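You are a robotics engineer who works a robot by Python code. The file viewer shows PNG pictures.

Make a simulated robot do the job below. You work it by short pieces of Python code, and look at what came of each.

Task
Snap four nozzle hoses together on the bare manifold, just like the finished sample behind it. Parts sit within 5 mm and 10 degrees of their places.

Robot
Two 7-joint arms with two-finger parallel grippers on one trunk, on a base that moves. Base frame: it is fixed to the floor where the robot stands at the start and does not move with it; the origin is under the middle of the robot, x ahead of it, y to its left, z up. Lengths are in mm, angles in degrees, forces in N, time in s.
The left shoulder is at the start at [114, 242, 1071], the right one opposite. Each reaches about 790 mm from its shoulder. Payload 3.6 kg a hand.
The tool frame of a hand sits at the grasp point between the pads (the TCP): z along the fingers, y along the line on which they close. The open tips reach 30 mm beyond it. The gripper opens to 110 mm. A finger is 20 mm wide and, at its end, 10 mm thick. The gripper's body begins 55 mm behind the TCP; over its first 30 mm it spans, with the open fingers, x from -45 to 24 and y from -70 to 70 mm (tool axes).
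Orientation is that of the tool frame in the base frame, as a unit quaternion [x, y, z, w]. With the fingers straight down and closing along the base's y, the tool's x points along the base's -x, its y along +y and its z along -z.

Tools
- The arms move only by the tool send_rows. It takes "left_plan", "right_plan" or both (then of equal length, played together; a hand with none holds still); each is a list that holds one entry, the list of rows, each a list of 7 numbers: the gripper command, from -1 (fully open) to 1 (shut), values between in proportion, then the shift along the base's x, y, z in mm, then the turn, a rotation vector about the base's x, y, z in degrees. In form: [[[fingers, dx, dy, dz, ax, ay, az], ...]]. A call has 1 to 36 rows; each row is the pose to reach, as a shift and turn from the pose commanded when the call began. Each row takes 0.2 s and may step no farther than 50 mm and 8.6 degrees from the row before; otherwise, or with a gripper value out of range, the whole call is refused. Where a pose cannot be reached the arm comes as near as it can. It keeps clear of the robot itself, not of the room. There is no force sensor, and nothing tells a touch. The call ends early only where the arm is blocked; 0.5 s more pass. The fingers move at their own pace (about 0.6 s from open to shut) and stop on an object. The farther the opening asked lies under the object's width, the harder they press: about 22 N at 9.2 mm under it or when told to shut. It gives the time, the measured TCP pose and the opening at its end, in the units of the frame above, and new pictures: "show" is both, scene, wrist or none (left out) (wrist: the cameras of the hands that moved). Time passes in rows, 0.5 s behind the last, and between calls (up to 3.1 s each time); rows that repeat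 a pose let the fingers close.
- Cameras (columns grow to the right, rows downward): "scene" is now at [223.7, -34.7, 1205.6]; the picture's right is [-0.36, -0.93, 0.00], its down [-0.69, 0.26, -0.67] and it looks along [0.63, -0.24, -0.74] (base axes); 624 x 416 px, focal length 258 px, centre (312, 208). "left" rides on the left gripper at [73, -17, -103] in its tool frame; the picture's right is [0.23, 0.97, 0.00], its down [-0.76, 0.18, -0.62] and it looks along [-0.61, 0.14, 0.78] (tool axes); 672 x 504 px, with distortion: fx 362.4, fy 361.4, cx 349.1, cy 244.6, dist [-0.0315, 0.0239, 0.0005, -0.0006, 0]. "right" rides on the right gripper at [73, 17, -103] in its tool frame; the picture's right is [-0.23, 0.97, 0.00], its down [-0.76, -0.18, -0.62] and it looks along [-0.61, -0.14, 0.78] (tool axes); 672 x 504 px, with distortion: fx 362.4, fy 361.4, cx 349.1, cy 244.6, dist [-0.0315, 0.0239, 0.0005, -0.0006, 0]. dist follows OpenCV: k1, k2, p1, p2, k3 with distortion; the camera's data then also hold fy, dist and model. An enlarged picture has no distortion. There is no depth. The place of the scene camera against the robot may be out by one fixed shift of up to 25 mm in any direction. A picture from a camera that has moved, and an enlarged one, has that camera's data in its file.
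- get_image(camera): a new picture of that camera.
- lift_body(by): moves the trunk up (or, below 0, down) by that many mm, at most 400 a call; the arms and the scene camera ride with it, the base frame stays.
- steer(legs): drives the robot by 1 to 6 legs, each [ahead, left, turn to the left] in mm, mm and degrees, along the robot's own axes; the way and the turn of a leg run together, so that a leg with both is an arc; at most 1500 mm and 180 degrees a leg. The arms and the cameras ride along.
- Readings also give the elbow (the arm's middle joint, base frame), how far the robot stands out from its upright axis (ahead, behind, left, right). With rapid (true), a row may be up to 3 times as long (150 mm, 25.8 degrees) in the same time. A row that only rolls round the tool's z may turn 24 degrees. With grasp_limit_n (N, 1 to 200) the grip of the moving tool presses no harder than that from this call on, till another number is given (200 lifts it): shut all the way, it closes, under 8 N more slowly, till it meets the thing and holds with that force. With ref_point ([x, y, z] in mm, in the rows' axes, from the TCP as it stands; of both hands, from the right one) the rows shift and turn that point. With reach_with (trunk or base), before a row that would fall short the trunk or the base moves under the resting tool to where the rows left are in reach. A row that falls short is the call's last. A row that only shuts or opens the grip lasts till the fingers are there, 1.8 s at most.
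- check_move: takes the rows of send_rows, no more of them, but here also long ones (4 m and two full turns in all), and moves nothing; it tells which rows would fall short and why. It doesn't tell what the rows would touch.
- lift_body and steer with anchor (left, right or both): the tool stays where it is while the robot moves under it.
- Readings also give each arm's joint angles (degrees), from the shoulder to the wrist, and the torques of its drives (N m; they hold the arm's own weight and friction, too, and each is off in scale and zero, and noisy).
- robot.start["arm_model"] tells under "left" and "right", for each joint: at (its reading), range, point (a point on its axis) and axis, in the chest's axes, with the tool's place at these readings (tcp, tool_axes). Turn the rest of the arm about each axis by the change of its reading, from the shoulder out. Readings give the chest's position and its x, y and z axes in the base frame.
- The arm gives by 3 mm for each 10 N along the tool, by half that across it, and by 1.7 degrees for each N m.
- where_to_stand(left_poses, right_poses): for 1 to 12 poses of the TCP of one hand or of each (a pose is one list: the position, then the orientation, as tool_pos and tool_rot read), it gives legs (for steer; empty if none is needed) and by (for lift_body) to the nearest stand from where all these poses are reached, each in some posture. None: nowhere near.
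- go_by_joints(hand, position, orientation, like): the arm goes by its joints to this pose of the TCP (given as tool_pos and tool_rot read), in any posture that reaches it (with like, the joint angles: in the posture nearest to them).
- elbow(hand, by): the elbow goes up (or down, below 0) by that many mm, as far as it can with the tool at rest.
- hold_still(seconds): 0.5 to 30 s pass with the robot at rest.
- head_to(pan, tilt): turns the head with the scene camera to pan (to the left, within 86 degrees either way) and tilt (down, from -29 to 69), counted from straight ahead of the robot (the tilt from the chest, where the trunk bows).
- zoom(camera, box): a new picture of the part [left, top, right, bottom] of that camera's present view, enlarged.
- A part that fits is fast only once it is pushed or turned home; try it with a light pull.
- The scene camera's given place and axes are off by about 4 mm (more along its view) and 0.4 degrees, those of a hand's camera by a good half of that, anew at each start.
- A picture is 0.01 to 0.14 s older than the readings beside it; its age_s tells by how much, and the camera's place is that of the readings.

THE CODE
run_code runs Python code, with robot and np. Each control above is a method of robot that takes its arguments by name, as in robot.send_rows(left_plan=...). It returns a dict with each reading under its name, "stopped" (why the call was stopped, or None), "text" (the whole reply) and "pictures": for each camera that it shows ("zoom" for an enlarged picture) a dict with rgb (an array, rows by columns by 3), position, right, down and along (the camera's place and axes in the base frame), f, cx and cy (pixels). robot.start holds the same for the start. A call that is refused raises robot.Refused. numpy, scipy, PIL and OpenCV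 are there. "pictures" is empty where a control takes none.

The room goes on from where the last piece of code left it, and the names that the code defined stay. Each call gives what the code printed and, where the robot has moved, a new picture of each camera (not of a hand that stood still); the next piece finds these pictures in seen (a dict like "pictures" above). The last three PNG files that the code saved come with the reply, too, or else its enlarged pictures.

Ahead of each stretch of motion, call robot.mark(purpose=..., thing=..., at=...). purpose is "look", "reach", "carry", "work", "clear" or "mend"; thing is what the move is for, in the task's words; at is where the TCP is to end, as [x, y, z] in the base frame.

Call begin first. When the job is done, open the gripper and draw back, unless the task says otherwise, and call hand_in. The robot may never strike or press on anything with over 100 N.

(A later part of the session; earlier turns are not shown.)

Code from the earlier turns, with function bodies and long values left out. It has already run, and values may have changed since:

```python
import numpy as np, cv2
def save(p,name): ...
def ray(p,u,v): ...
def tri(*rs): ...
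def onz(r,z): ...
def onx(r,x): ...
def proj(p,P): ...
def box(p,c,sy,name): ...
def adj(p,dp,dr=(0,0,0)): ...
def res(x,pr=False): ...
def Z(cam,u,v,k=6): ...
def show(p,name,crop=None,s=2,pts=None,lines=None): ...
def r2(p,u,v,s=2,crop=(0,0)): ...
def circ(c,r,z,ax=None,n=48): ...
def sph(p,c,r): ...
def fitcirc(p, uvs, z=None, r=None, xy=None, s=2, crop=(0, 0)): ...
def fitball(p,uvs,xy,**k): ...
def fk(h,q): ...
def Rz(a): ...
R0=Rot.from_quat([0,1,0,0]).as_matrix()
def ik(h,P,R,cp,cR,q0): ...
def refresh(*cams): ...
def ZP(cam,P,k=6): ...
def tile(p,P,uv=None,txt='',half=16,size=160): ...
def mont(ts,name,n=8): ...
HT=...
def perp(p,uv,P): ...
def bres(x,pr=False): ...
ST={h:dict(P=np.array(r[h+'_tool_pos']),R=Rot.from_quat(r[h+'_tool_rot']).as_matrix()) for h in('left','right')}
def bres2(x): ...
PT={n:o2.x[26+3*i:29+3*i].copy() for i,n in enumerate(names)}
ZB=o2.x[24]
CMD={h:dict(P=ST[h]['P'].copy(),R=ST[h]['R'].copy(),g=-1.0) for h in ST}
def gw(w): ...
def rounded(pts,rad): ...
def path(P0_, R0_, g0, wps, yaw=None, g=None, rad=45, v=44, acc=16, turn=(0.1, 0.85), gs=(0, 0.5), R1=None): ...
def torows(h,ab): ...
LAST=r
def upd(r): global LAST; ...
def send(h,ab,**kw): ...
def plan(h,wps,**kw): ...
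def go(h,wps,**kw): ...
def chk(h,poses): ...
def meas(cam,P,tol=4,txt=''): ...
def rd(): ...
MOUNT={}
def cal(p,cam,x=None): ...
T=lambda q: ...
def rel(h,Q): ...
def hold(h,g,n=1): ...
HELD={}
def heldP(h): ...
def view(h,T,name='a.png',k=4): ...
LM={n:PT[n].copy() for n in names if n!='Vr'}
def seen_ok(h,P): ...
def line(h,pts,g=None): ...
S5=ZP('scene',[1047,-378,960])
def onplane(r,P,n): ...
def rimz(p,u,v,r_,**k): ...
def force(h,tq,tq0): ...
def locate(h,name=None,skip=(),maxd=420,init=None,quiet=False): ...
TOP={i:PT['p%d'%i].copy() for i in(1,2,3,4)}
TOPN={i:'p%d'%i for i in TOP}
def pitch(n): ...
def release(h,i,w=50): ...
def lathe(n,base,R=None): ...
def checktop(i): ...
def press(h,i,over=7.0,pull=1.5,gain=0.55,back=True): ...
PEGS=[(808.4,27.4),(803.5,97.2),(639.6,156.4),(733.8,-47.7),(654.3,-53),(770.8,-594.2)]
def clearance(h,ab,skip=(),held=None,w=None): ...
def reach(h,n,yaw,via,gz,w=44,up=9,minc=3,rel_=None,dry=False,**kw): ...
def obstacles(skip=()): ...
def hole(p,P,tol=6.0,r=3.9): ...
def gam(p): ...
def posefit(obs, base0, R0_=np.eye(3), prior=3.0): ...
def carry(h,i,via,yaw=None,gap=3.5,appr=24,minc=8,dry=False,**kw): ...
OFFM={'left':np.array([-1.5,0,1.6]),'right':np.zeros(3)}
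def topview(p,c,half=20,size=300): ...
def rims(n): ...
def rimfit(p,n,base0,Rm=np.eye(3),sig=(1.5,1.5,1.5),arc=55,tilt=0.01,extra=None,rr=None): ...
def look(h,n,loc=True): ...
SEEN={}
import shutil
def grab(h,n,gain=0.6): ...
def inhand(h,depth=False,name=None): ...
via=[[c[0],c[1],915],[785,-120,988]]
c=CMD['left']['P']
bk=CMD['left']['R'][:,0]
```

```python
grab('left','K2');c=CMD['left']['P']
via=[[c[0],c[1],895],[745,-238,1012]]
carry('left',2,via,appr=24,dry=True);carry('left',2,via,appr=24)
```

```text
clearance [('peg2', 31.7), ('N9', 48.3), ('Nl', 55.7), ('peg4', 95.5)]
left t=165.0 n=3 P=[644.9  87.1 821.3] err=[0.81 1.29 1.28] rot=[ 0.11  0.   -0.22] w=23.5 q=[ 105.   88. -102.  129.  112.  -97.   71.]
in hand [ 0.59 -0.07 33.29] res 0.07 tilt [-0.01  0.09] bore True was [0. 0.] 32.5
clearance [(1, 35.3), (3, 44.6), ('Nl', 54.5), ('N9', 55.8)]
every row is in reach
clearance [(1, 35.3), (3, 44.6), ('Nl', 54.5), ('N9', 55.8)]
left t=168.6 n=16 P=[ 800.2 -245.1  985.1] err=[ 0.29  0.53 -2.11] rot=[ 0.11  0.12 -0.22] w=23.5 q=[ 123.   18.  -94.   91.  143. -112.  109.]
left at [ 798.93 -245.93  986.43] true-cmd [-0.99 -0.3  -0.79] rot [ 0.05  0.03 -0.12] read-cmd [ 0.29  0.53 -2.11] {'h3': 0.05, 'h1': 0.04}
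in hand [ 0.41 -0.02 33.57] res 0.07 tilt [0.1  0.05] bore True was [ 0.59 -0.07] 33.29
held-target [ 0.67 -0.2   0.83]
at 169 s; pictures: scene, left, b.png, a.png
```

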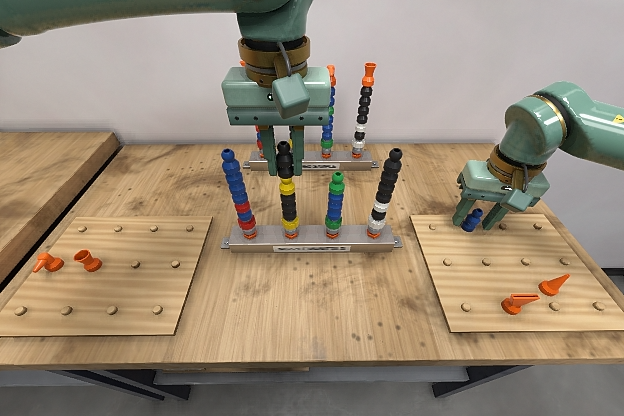

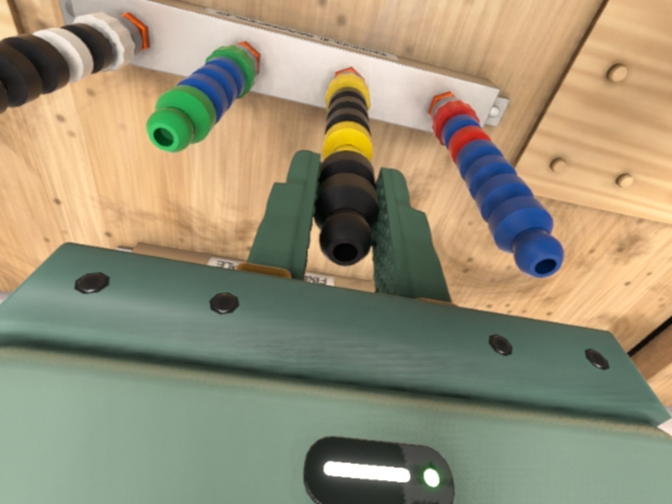

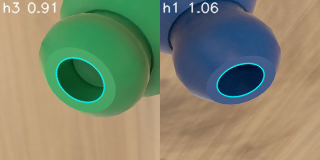

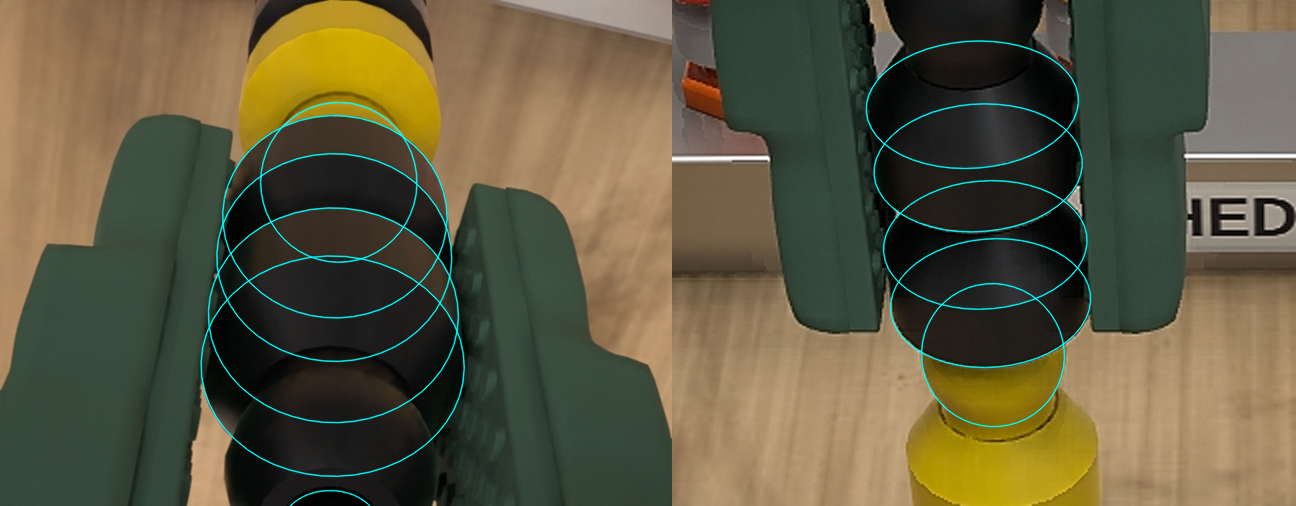

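```python
OFFM['left']=np.array([-0.7,-0.2,-0.3])
press('left',2,over=6.3,pull=0.9,gain=0.6)
```

```text
left t=170.6 n=9 P=[ 799.8 -246.1  974.2] err=[ 0.29 -0.59 -2.48] rot=[ 0.1   0.35 -0.22] w=23.5 q=[ 122.   18.  -94.   91.  142. -110.  109.]
left at [ 798.86 -245.72  975.21] true-cmd [-0.65 -0.21 -1.47] rot [ 0.09  0.04 -0.18] read-cmd [ 0.29 -0.59 -2.48] {'h3': 0.05, 'h1': 0.06}
in hand [ 1.01 -0.11 32.44] res 0.08 tilt [0.27 0.38] bore True was [ 0.41 -0.02] 33.57
held-target [ 0.01 -0.1  -9.26]
at 171 s; pictures: scene, left, b.png, a.png
```

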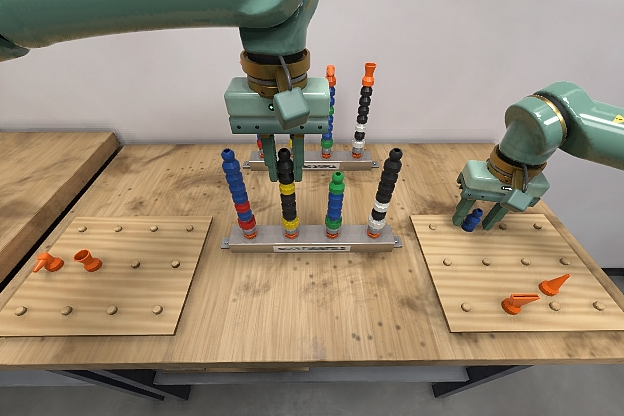

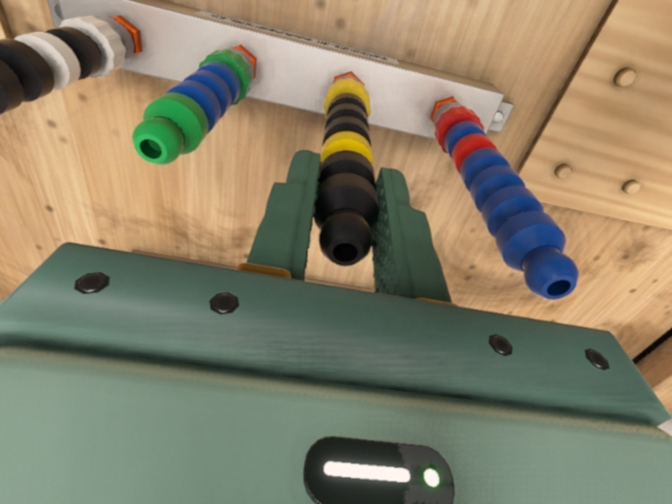

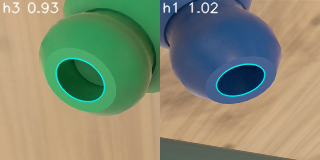

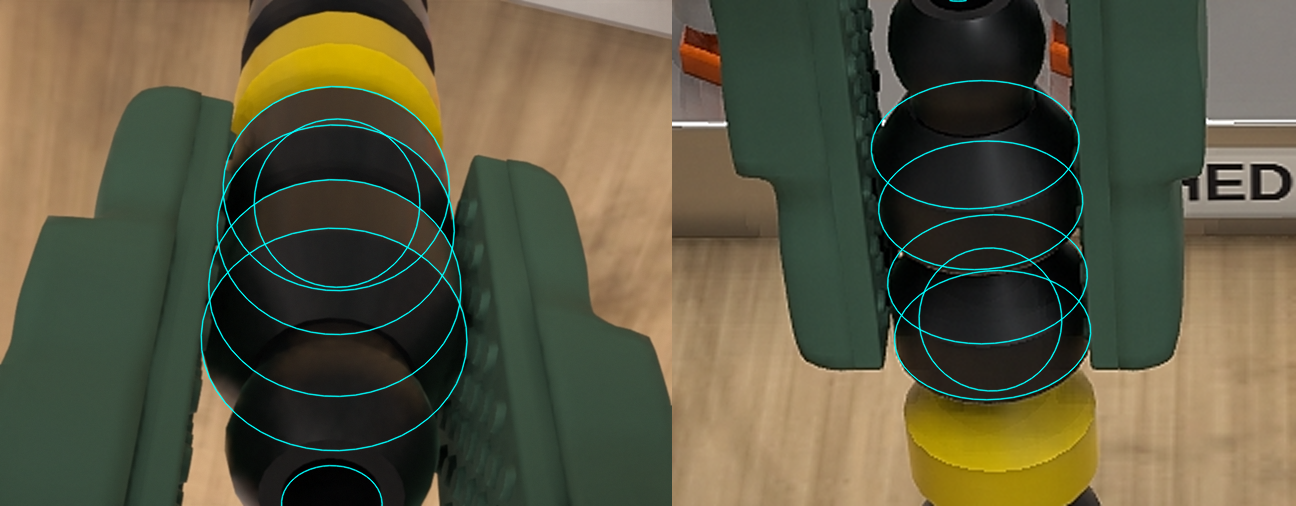

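```python
def seatcheck(h,i):
    E_=TOP[i]+[0,0,pitch(HELD[h]['n'])];a=meas('scene',E_,tol=3,txt='held');ts=[a['tile']];print('held top - seat',a['Q']-E_,round(a['s'],2))
    for j in TOP:
        if j!=i and TOPN[j] in LM:
            b=meas('scene',TOP[j],tol=3,txt=str(j));ts.append(b['tile']);print(' ref',j,b['Q']-TOP[j],round(b['s'],2))
    mont(ts,'c.png')
seatcheck('left',2)
```

```text
held top - seat [ 0.64 -0.16  0.  ] 1.43
 ref 1 [-0.13 -0.17  0.  ] 1.0
 ref 3 [-0.04  0.02  0.  ] 1.18
 ref 4 [-0.16  0.08  0.  ] 1.47
at 171 s; pictures: c.png
```

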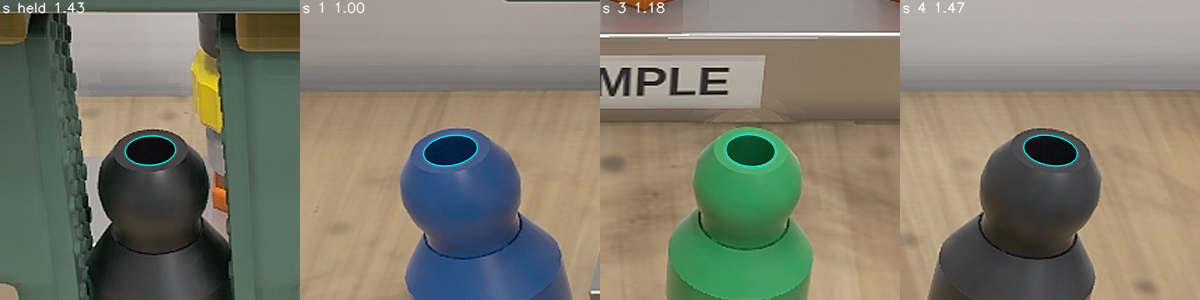

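```python
release('left',2,w=46)
c=CMD['left']['P'];bk=CMD['left']['R'][:,0]
reach('left','Nl',4,[c+bk*66+[0,0,22]],31.3,w=42,zt=905,minc=6,rad=30,gs=(0.3,0.6))
shutil.copy('a.png','c.png')
refresh('scene');checktop(1);checktop(2)
look('right','B2');grab('right','B2');c=CMD['right']['P']
via=[[c[0],c[1],895],[745,-470,985],[748,-326,1012]]
carry('right',3,via,appr=24,dry=True);carry('right',3,via,appr=24)
```

```text
left t=171.3 n=1 P=[ 800.7 -246.   976.7] err=[ 1.19 -0.49  0.02] rot=[ 0.12 -0.11 -0.1 ] w=46.4 q=[ 122.   18.  -94.   91.  142. -110.  109.]
clearance [('Nl', 9.0), (2, 10.7), ('N9', 18.5), (1, 22.1)]
left t=174.7 n=15 P=[723.2  96.  829.1] err=[0.   1.3  2.74] rot=[ 0.23  0.01 -0.22] w=42.2 q=[103.  76. -96. 112. 116. -99.  68.]
left at [723.05  95.1  828.53] true-cmd [-0.15  0.4   2.17] rot [0. 0. 0.] read-cmd [0.   1.3  2.74] {}
part in tool [ 0.21 -0.89 40.87] by rims [-0.81 -1.25 43.29] res 0.09
top 1 seen-expected [-0.14 -0.17  0.  ] 1.14
top 2 seen-expected [-0.06 -0.12  0.  ] 1.54
right at [ 850.37 -589.38  829.67] true-cmd [-0.91 -0.82  0.92] rot [-0. -0.  0.] read-cmd [ 0.02 -1.44  2.54] {'B2': 0.01}
part in tool [-0.93 -0.05 42.02] by rims [-2.48 -0.37 43.2 ] res 0.06
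clearance [('peg5', 63.1), ('Np', 71.0), ('Nf', 75.1), (4, 112.0)]
right t=176.0 n=3 P=[ 852.1 -591.2  820. ] err=[-0.63 -2.22  1.44] rot=[-0.12 -0.11  0.2 ] w=22.6 q=[  97.   54.  -88.   96. -128.  103. -158.]
in hand [ 0.18  0.01 31.29] res 0.06 tilt [ 0.46 -0.05] bore True was [0. 0.] 33
clearance [(4, 32.5), (2, 34.5), ('Np', 72.8), ('Nf', 77.1)]
every row is in reach
clearance [(4, 32.5), (2, 34.5), ('Np', 72.8), ('Nf', 77.1)]
right t=179.3 n=15 P=[ 802.3 -320.1  986.1] err=[-1.35  0.41  0.12] rot=[-0.12 -0.11  0.09] w=22.6 q=[ 115.   15.  -84.   89. -124.  123. -136.]
right at [ 801.07 -320.79  986.33] true-cmd [-2.58 -0.28  0.35] rot [-0.07 -0.01  0.1 ] read-cmd [-1.35  0.41  0.12] {'h4': 0.04, 'h2': 0.05}
in hand [ 0.2   0.02 31.19] res 0.07 tilt [0.52 0.19] bore True was [0.18 0.01] 31.29
held-target [-2.1  -0.31  3.05]
at 179 s; pictures: scene, right, left, c.png, b.png, a.png
```

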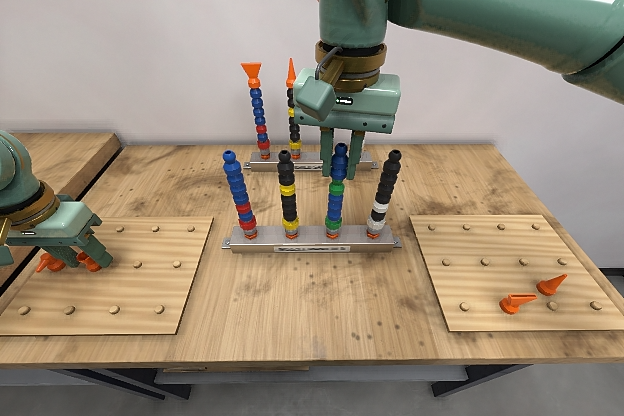

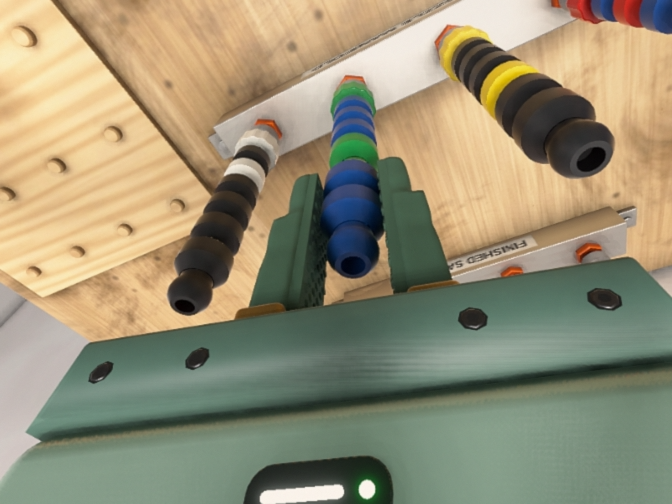

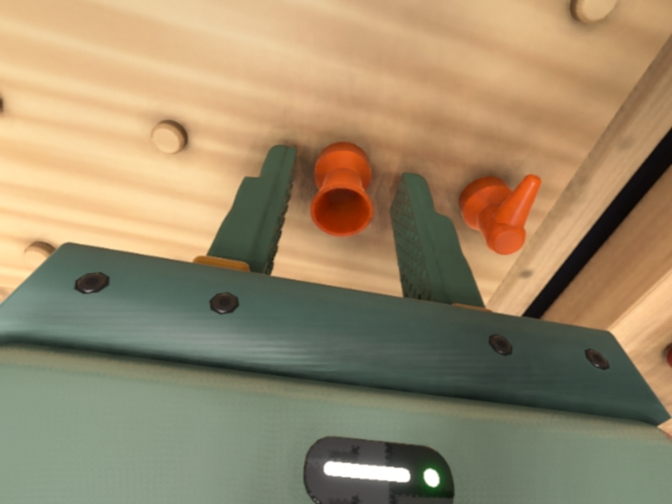

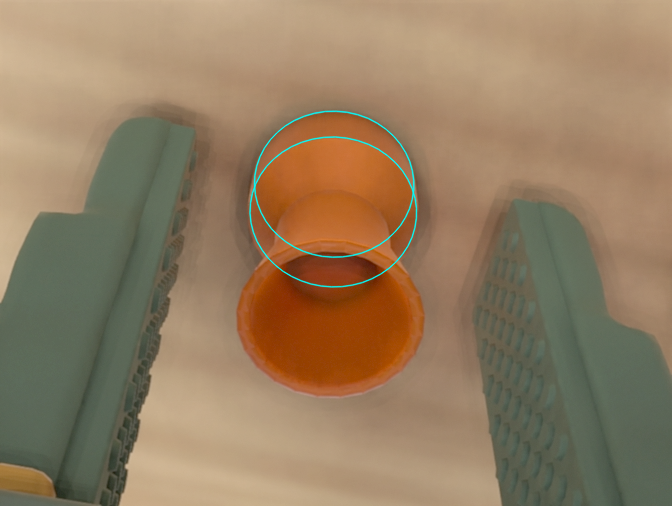

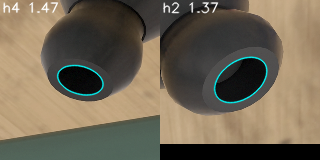

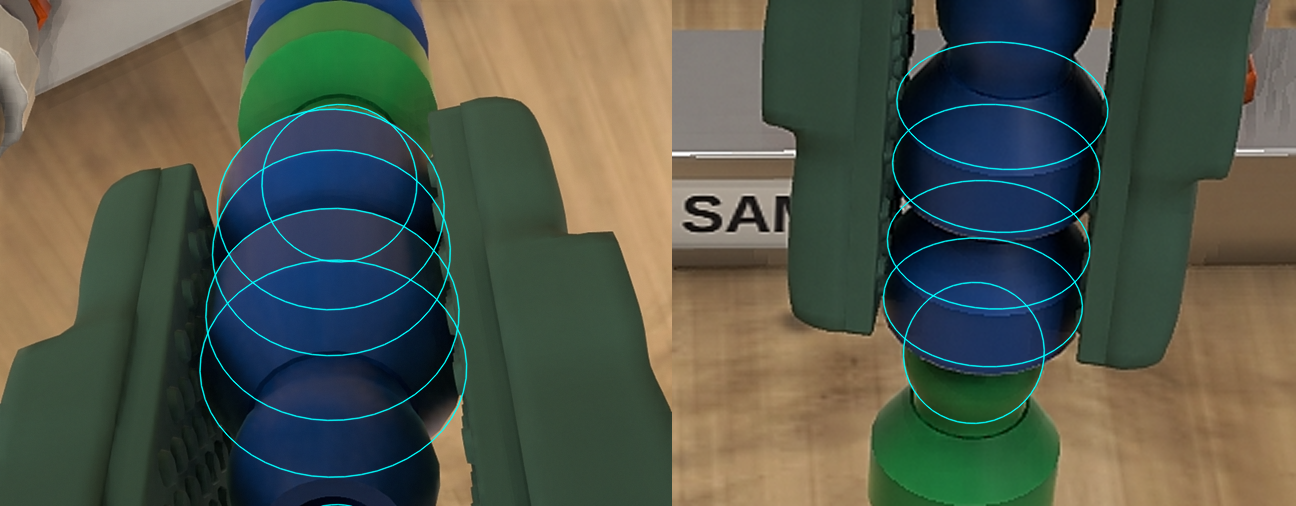

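```python
def stereo(h):
    H=HELD[h];n=H['n'];b0=heldP(h);Rm=ST[h]['R']@R0;refresh('scene')
    o_=ST[h]['P']+ST[h]['R']@MOUNT[h][0];m=b0+[0,0,min(HT[n],50)/3]-Rm@[8,0,0];d_=(m-o_)/np.linalg.norm(m-o_)
    p=ZP('scene',b0+[0,0,12]);b,tl,e=rimfit(p,n,b0,Rm,sig=(3,3,3),arc=35,extra=lambda b:np.cross(b-b0,d_)/0.05,rr=rims(n)[:4])
    q=rel(h,b);print('stereo in hand',q,'res',round(e,2),'was',H['xy'],round(H['zb'],2));return q
q=stereo('right');HELD['right'].update(xy=q[:2],zb=q[2]);view('right',TOP[3])
```

```text
stereo in hand [-0.89 -0.24 33.18] res 0.17 was [0.2  0.02] 31.19
held-target [-1.05 -0.72  1.06]
at 179 s; pictures: a.png
```

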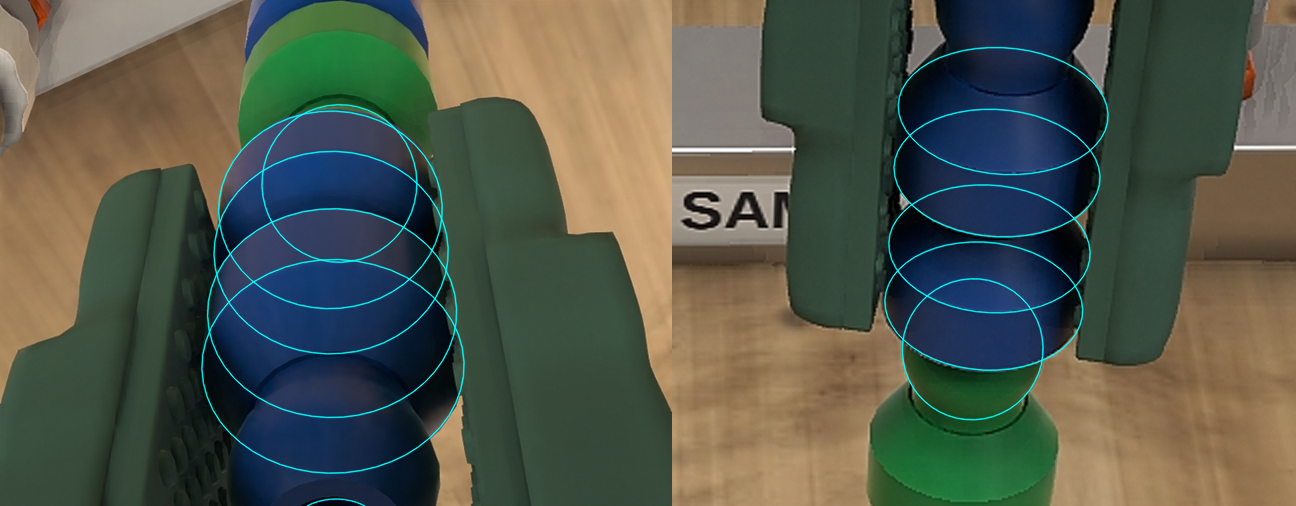

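```python
press('right',3,over=6.5,pull=1.2,gain=0.6);seatcheck('right',3)
```

```text
right t=181.4 n=9 P=[ 803.3 -320.4  973.7] err=[-0.98 -0.32 -1.82] rot=[-0.12 -0.11  0.09] w=22.6 q=[ 114.   15.  -84.   89. -124.  122. -136.]
right at [ 802.53 -320.51  974.73] true-cmd [-1.76 -0.44 -0.79] rot [ 0.    0.   -0.01] read-cmd [-0.98 -0.32 -1.82] {'h2': 0.01}
in hand [ 0.09  0.05 31.32] res 0.1 tilt [0.09 0.2 ] bore True was [-0.89 -0.24] 33.18
held-target [-0.52  0.02 -8.68]
held top - seat [0.87 0.05 0.  ] 0.82
 ref 1 [-0.05 -0.15  0.  ] 1.13
 ref 2 [ 0.03 -0.11  0.  ] 1.64
 ref 4 [-0.07  0.02  0.  ] 1.45
at 181 s; pictures: scene, right, b.png, a.png, c.png
```

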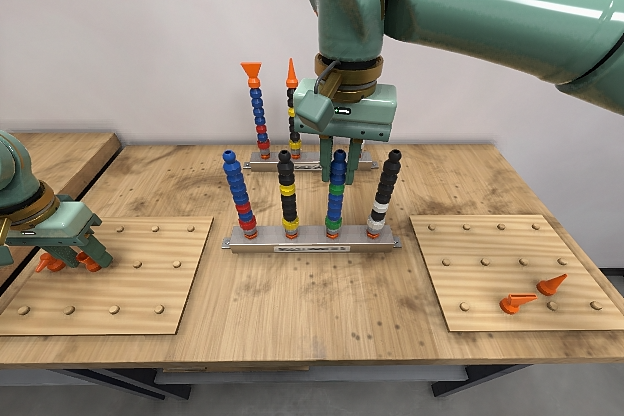

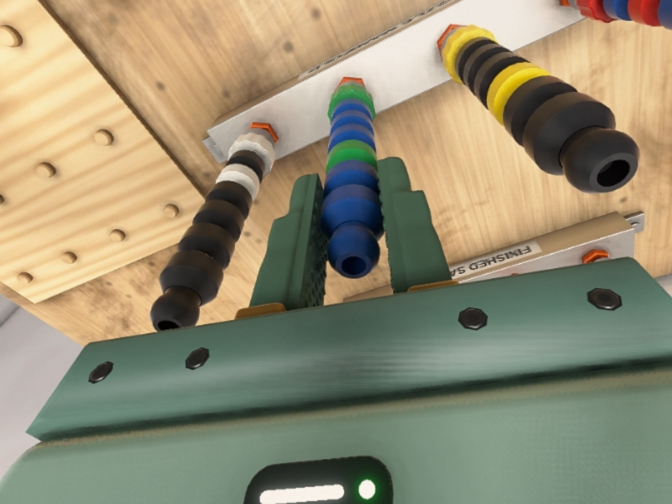

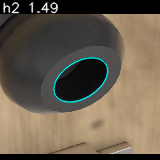

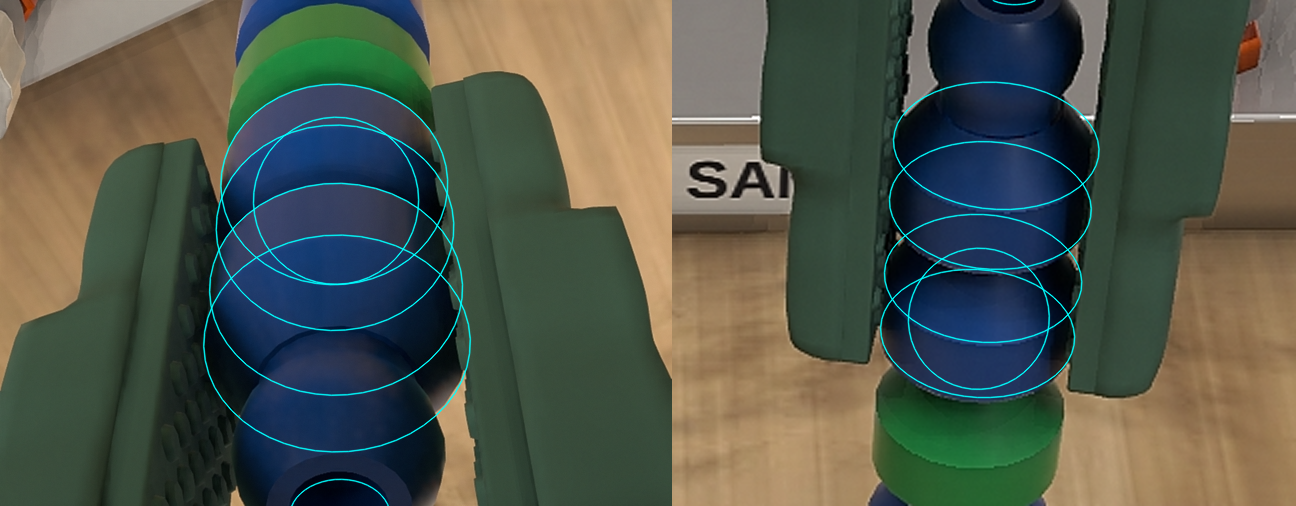

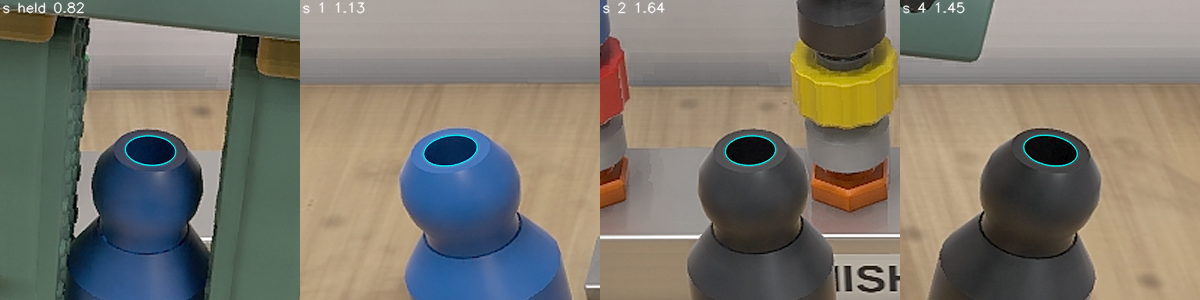

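```python
release('right',3,w=46)
c=CMD['right']['P'];bk=CMD['right']['R'][:,0]
PT['Np'][:2]=[726.7,-675.2];PT['Nf'][:2]=[692.4,-600.5];PEGS.append((701,-668.5))
via=[c+bk*68+[0,0,22]]
reach('right','Np',-14,via,31.3,w=42,zt=925,minc=6,rad=30,gs=(0.3,0.6),dry=True)
reach('right','Np',-14,via,31.3,w=42,zt=925,minc=6,rad=30,gs=(0.3,0.6))
shutil.copy('a.png','c.png')
refresh('scene');[checktop(i) for i in TOP]
p=ZP('left',[*PT['Nl'][:2],ZB+18],4);show(gam(p),'a.png',s=2)
```

```text
right t=182.2 n=1 P=[ 805.  -320.4  977.5] err=[ 0.72 -0.32  1.98] rot=[-0.12 -0.11  0.09] w=45.7 q=[ 114.   15.  -84.   89. -124.  122. -136.]
clearance [('Np', 9.4), (3, 10.7), ('peg6', 20.1), (4, 21.1)]
every row is in reach
clearance [('Np', 9.4), (3, 10.7), ('peg6', 20.1), (4, 21.1)]
right t=185.7 n=16 P=[ 725.3 -675.5  827.6] err=[-1.4  -1.3   0.54] rot=[-0.    0.    0.11] w=43.4 q=[  97.   82.  -91.  123. -127.   99. -151.]
right at [ 726.   -675.35  827.78] true-cmd [-0.7  -1.15  0.72] rot [0. 0. 0.] read-cmd [-1.4  -1.3   0.54] {}
part in tool [-0.64  0.31 40.12] by rims [-3.42 -1.72 42.4 ] res 0.09
top 1 seen-expected [-0.05 -0.17  0.  ] 1.13
top 2 seen-expected [ 0.01 -0.13  0.  ] 1.53
top 3 seen-expected [-0.09 -0.07  0.  ] 1.1
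top 4 seen-expected [-0.11 -0.03  0.  ] 1.46
at 186 s; pictures: scene, right, c.png, a.png
```

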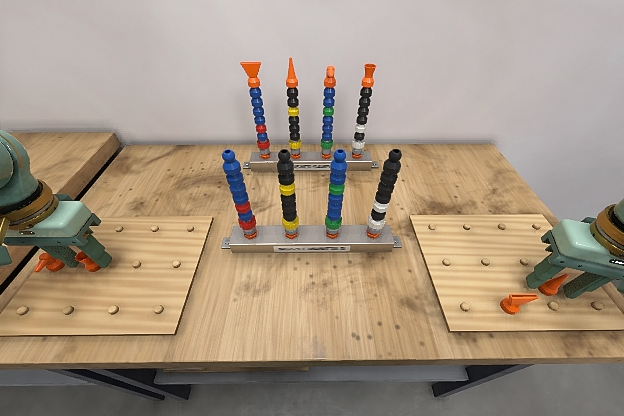

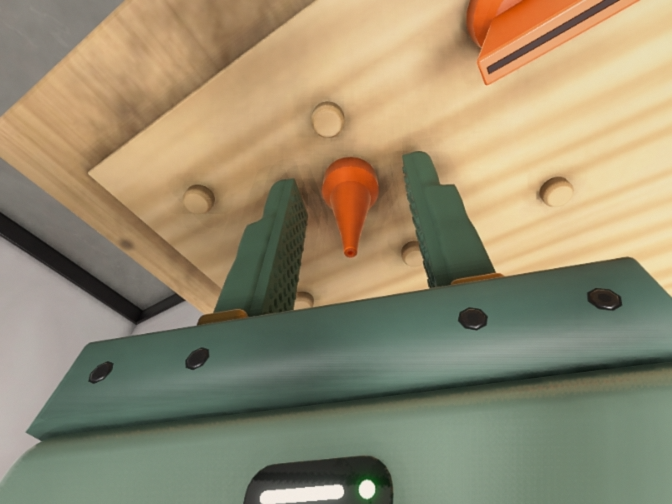

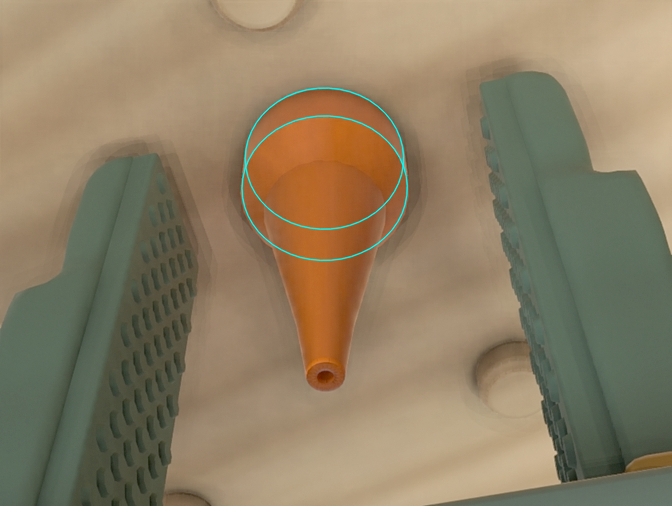

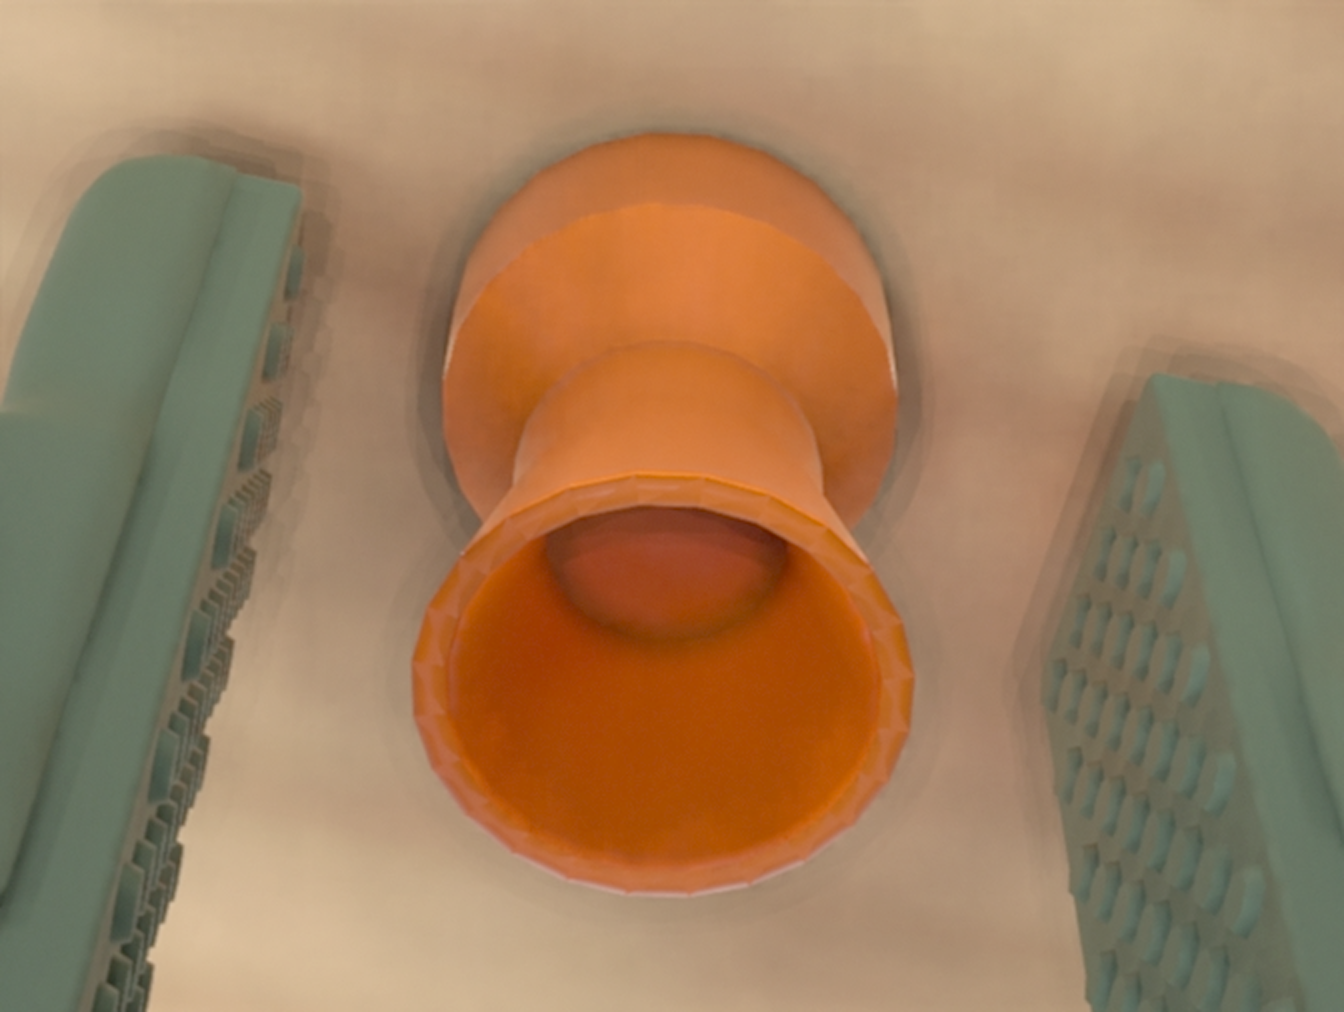

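```python
k=dict(s=2.5,crop=(162,8));zs_=[rimz(S5,u,v,11.9,**k) for u,v in[(390,529),(398,460),(412,378),(420,304)]];print(zs_,zs_[1]-zs_[0],zs_[3]-zs_[2],'top',rimz(S5,450,85,10.4,**k))
NSH=8.8+(zs_[3]-zs_[2])-(zs_[1]-zs_[0]);print(NSH)
def lookN(h,n,sz=0.6):
    P=PT[n];b0=np.array([P[0],P[1],ZB]);locate(h)
    p=ZP(h,b0+[0,0,15],3);b,tl,e=rimfit(p,n,b0,sig=(2,2,0.05),arc=60,rr=[(11.9,0),(11.9,NSH)])
    b2,_,e2=rimfit(p,n,b,sig=(3,3,3),arc=75,rr=[(11.9,0),(11.9,NSH)])
    print('part in tool',rel(h,b0),'by rims',rel(h,b),round(e,2),'free z',rel(h,b2),round(e2,2))
    SEEN[h]=b;show(gam(p),'a.png',s=1.5,lines=lathe(n,b))
lookN('right','Np');shutil.copy('a.png','c.png');lookN('left','Nl')
```

```text
[np.float64(961.287928630059), np.float64(970.4332775302374), np.float64(981.0175558014139), np.float64(990.2731826251932)] 9.14534890017842 9.255626823779266 top 1015.7850281373854
8.910277923600848
right at [ 726.   -675.35  827.78] true-cmd [-0.7  -1.15  0.72] rot [0. 0. 0.] read-cmd [-1.4  -1.3   0.54] {}
part in tool [-0.64  0.31 40.12] by rims [-2.55 -1.53 40.12] 0.02 free z [-2.88 -1.61 40.88] 0.05
left at [723.    94.75 828.28] true-cmd [-0.2   0.05  1.92] rot [0. 0. 0.] read-cmd [-0.1   0.6   2.24] {}
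part in tool [ 0.14 -0.54 40.62] by rims [ 0.63 -1.5  40.62] 0.04 free z [ 0.34 -1.48 41.31] 0.05
at 186 s; pictures: c.png, a.png
```

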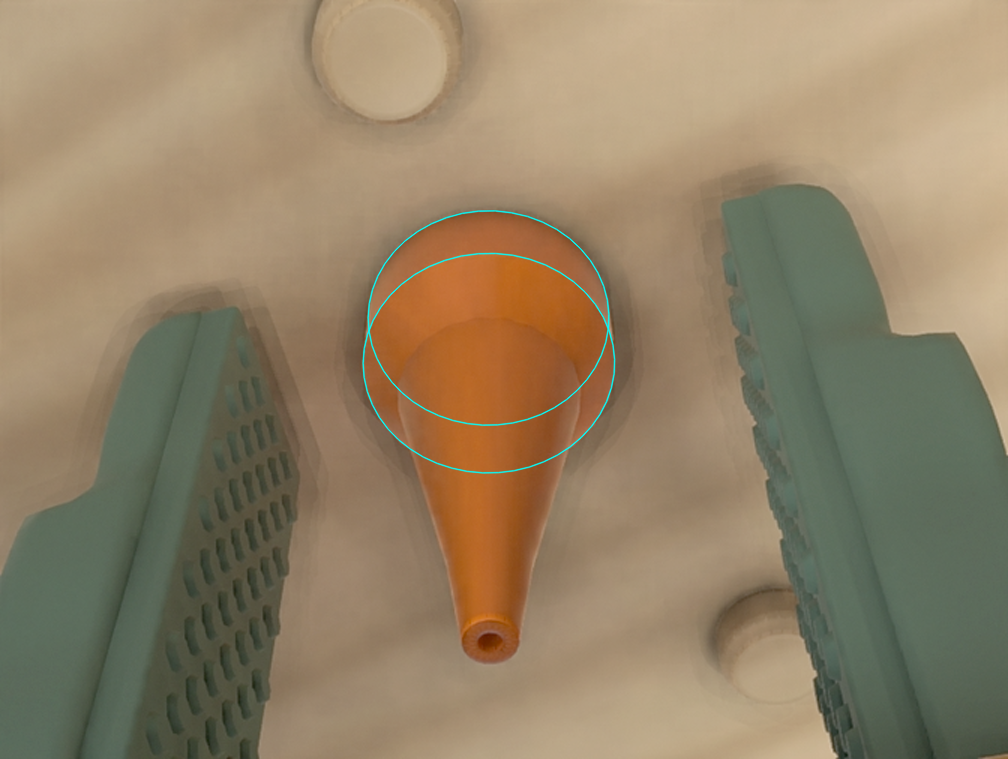

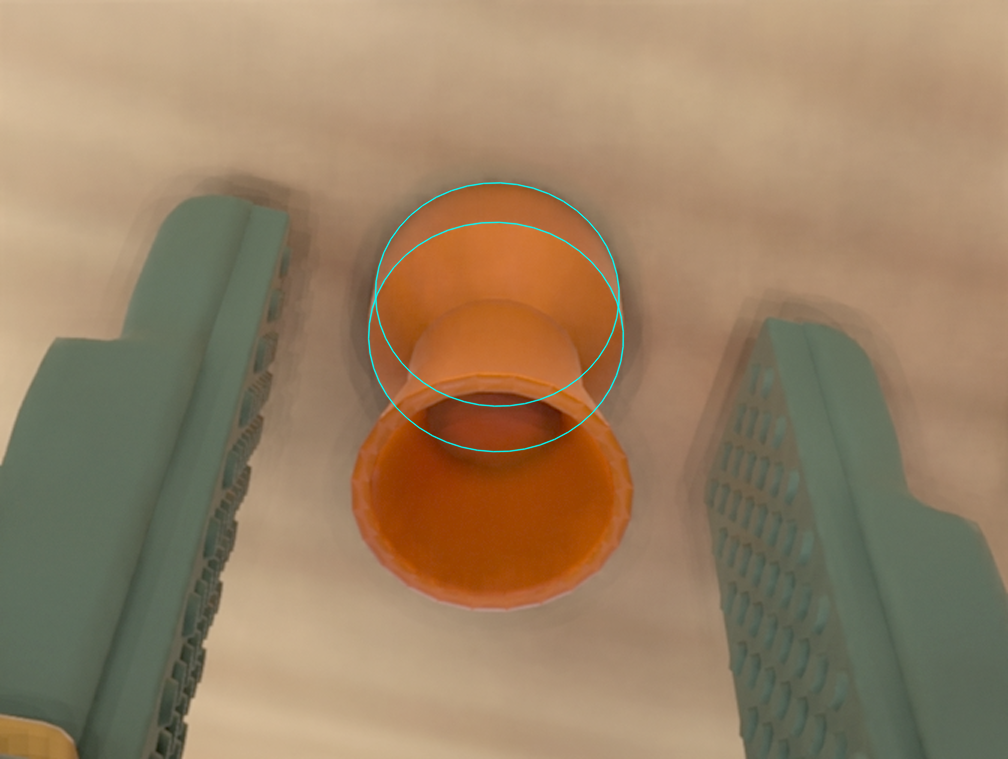

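```python
HT['Nl']=35
def onhose(h,i):
    # refine the hand's place on the rims of the hose below it
    b0=TOP[i]-[0,0,70.5];p=ZP(h,TOP[i]-[0,0,35],4)
    b,tl,e=rimfit(p,'K3',b0,sig=(2,2,0.3),arc=50);print('hose rims seen - map',b-b0,'res',round(e,2))
    if e<0.15:ST[h]['P']=ST[h]['P']-(b-b0)
def fine(h,i):
    onhose(h,i);inhand(h);q=stereo(h);H=HELD[h]
    if abs(q[2]-H['zb'])<3.5:H.update(xy=q[:2],zb=q[2])
    view(h,TOP[i])
grab('left','Nl');c=CMD['left']['P']
via=[[c[0],c[1],900],[770,-90,1055]]
carry('left',4,via,appr=26,dry=True);carry('left',4,via,appr=26);fine('left',4);print(LAST['left_elbow'])
```

```text
clearance [('N9', 18.8), ('peg1', 66.3), ('peg2', 69.2), ('peg0', 72.7)]
left t=187.4 n=3 P=[723.5  94.9 819.3] err=[0.61 1.13 2.26] rot=[ 0.    0.   -0.22] w=22.9 q=[101.  76. -96. 112. 114. -96.  66.]
in hand [-1.32 -0.02 31.05] res 0.04 tilt [0. 0.] bore False was [0. 0.] 31.3
clearance [('N9', 29.0), (3, 31.7), (2, 32.4), (1, 32.7)]
every row is in reach
clearance [('N9', 29.0), (3, 31.7), (2, 32.4), (1, 32.7)]
left t=191.6 n=19 P=[ 808.7 -396.2 1026.5] err=[ 1.17 -1.16 -0.43] rot=[ 0.11  0.   -0.22] w=22.9 q=[ 127.  -11.  -93.   58.  151. -117.  109.]
left at [ 807.2  -395.16 1027.28] true-cmd [-0.34 -0.11  0.35] rot [ 0.03  0.01 -0.07] read-cmd [ 1.17 -1.16 -0.43] {'h2': 0.07, 'h3': 0.08}
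in hand [-0.95 -0.1  30.22] res 0.07 tilt [0. 0.] bore False was [-1.32 -0.02] 31.05
held-target [-0.   -0.01  4.98]
hose rims seen - map [ 0.04 -0.04  0.73] res 0.09
in hand [-0.65 -0.17 29.54] res 0.08 tilt [0. 0.] bore False was [-0.95 -0.1 ] 30.22
stereo in hand [-0.73 -0.15 29.71] res 0.18 was [-0.65 -0.17] 29.54
held-target [-0.26 -0.03  4.76]
[664.2, -143.9, 1181.1]
at 192 s; pictures: scene, left, b.png, a.png
```

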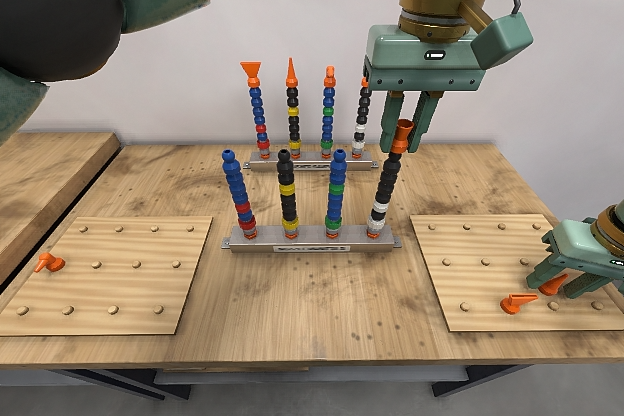

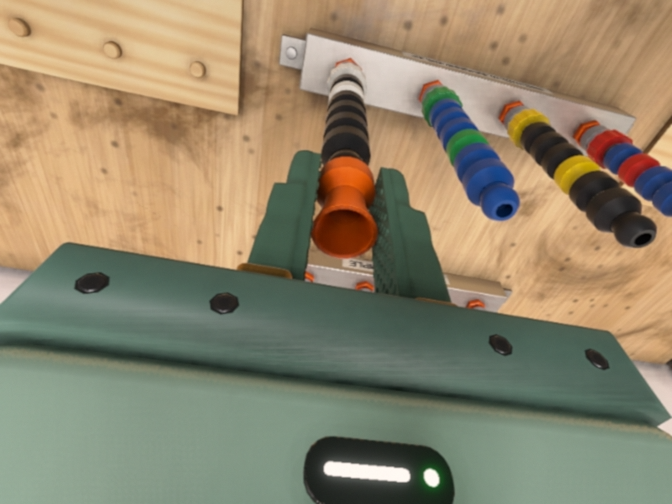

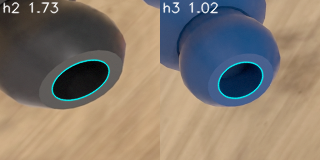

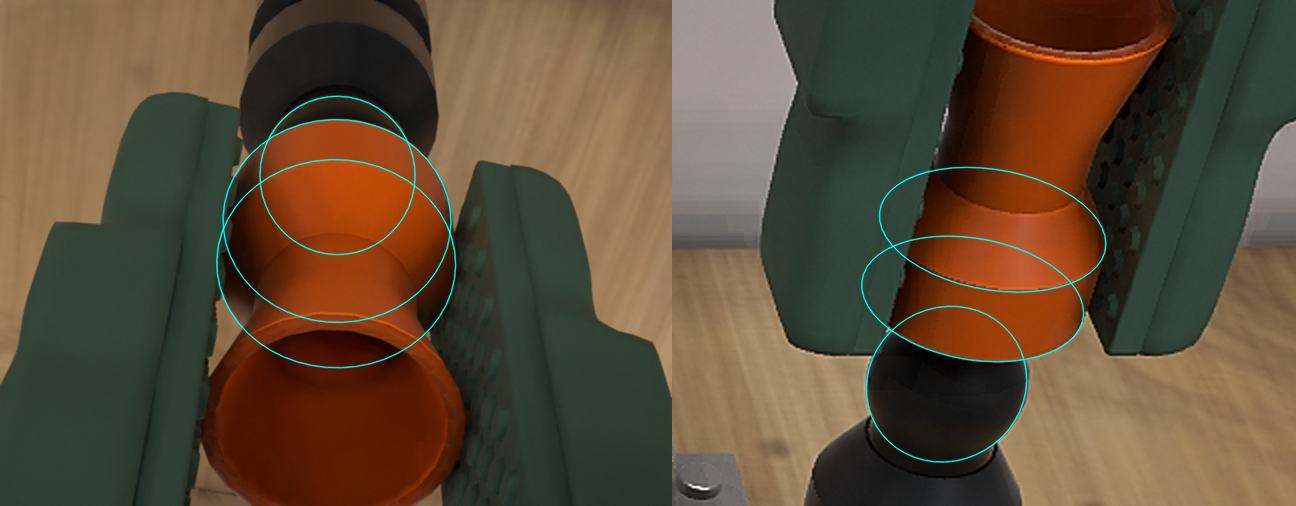

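```python
def seatN(i,n,T=None,name='c.png'):
    T=TOP[i] if T is None else T
    refresh('scene');b0=T-[0,0,10.5];p=ZP('scene',b0+[0,0,4])
    def fz(n,b0,rr):
        best=[]
        for z0 in(0,2.5,5):
            b,_,e=rimfit(p,n,b0+[0,0,z0],sig=(5,5,5),arc=35,extra=lambda b:(b-b0)[:2]/0.03,rr=rr);best.append((e,b[2]-b0[2]))
        return min(best)
    e,z=fz(n,b0,[(11.9,0),(11.9,NSH)]);e2,z2=fz('K1',b0-[0,0,20],[(11.9,0),(11.9,8.8)])
    print(f'nozzle above its seat {z:.2f} (res {e:.2f}); segment below {z2:.2f} (res {e2:.2f})')
    return show(gam(p),name,crop=[187,58,437,358],s=2.5,lines=lathe(n,b0)+lathe('K1',b0-[0,0,20])[:2])
press('left',4,over=6.5,pull=1.2,gain=0.6);seatN(4,'Nl');
```

```text
left t=193.8 n=9 P=[ 808.5 -396.  1011.4] err=[ 0.81 -0.98 -1.37] rot=[-0.    0.11 -0.22] w=22.9 q=[ 125.  -10.  -94.   60.  149. -115.  109.]
left at [ 807.71 -395.19 1011.25] true-cmd [ 0.02 -0.17 -1.52] rot [ 0. -0. -0.] read-cmd [ 0.81 -0.98 -1.37] {'h3': 0.0}
in hand [-0.48 -0.2  29.22] res 0.06 tilt [0. 0.] bore False was [-0.73 -0.15] 29.71
held-target [  0.05  -0.19 -10.05]
nozzle above its seat 6.95 (res 0.00); segment below 5.78 (res 0.01)
at 194 s; pictures: scene, left, b.png, a.png, c.png
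```

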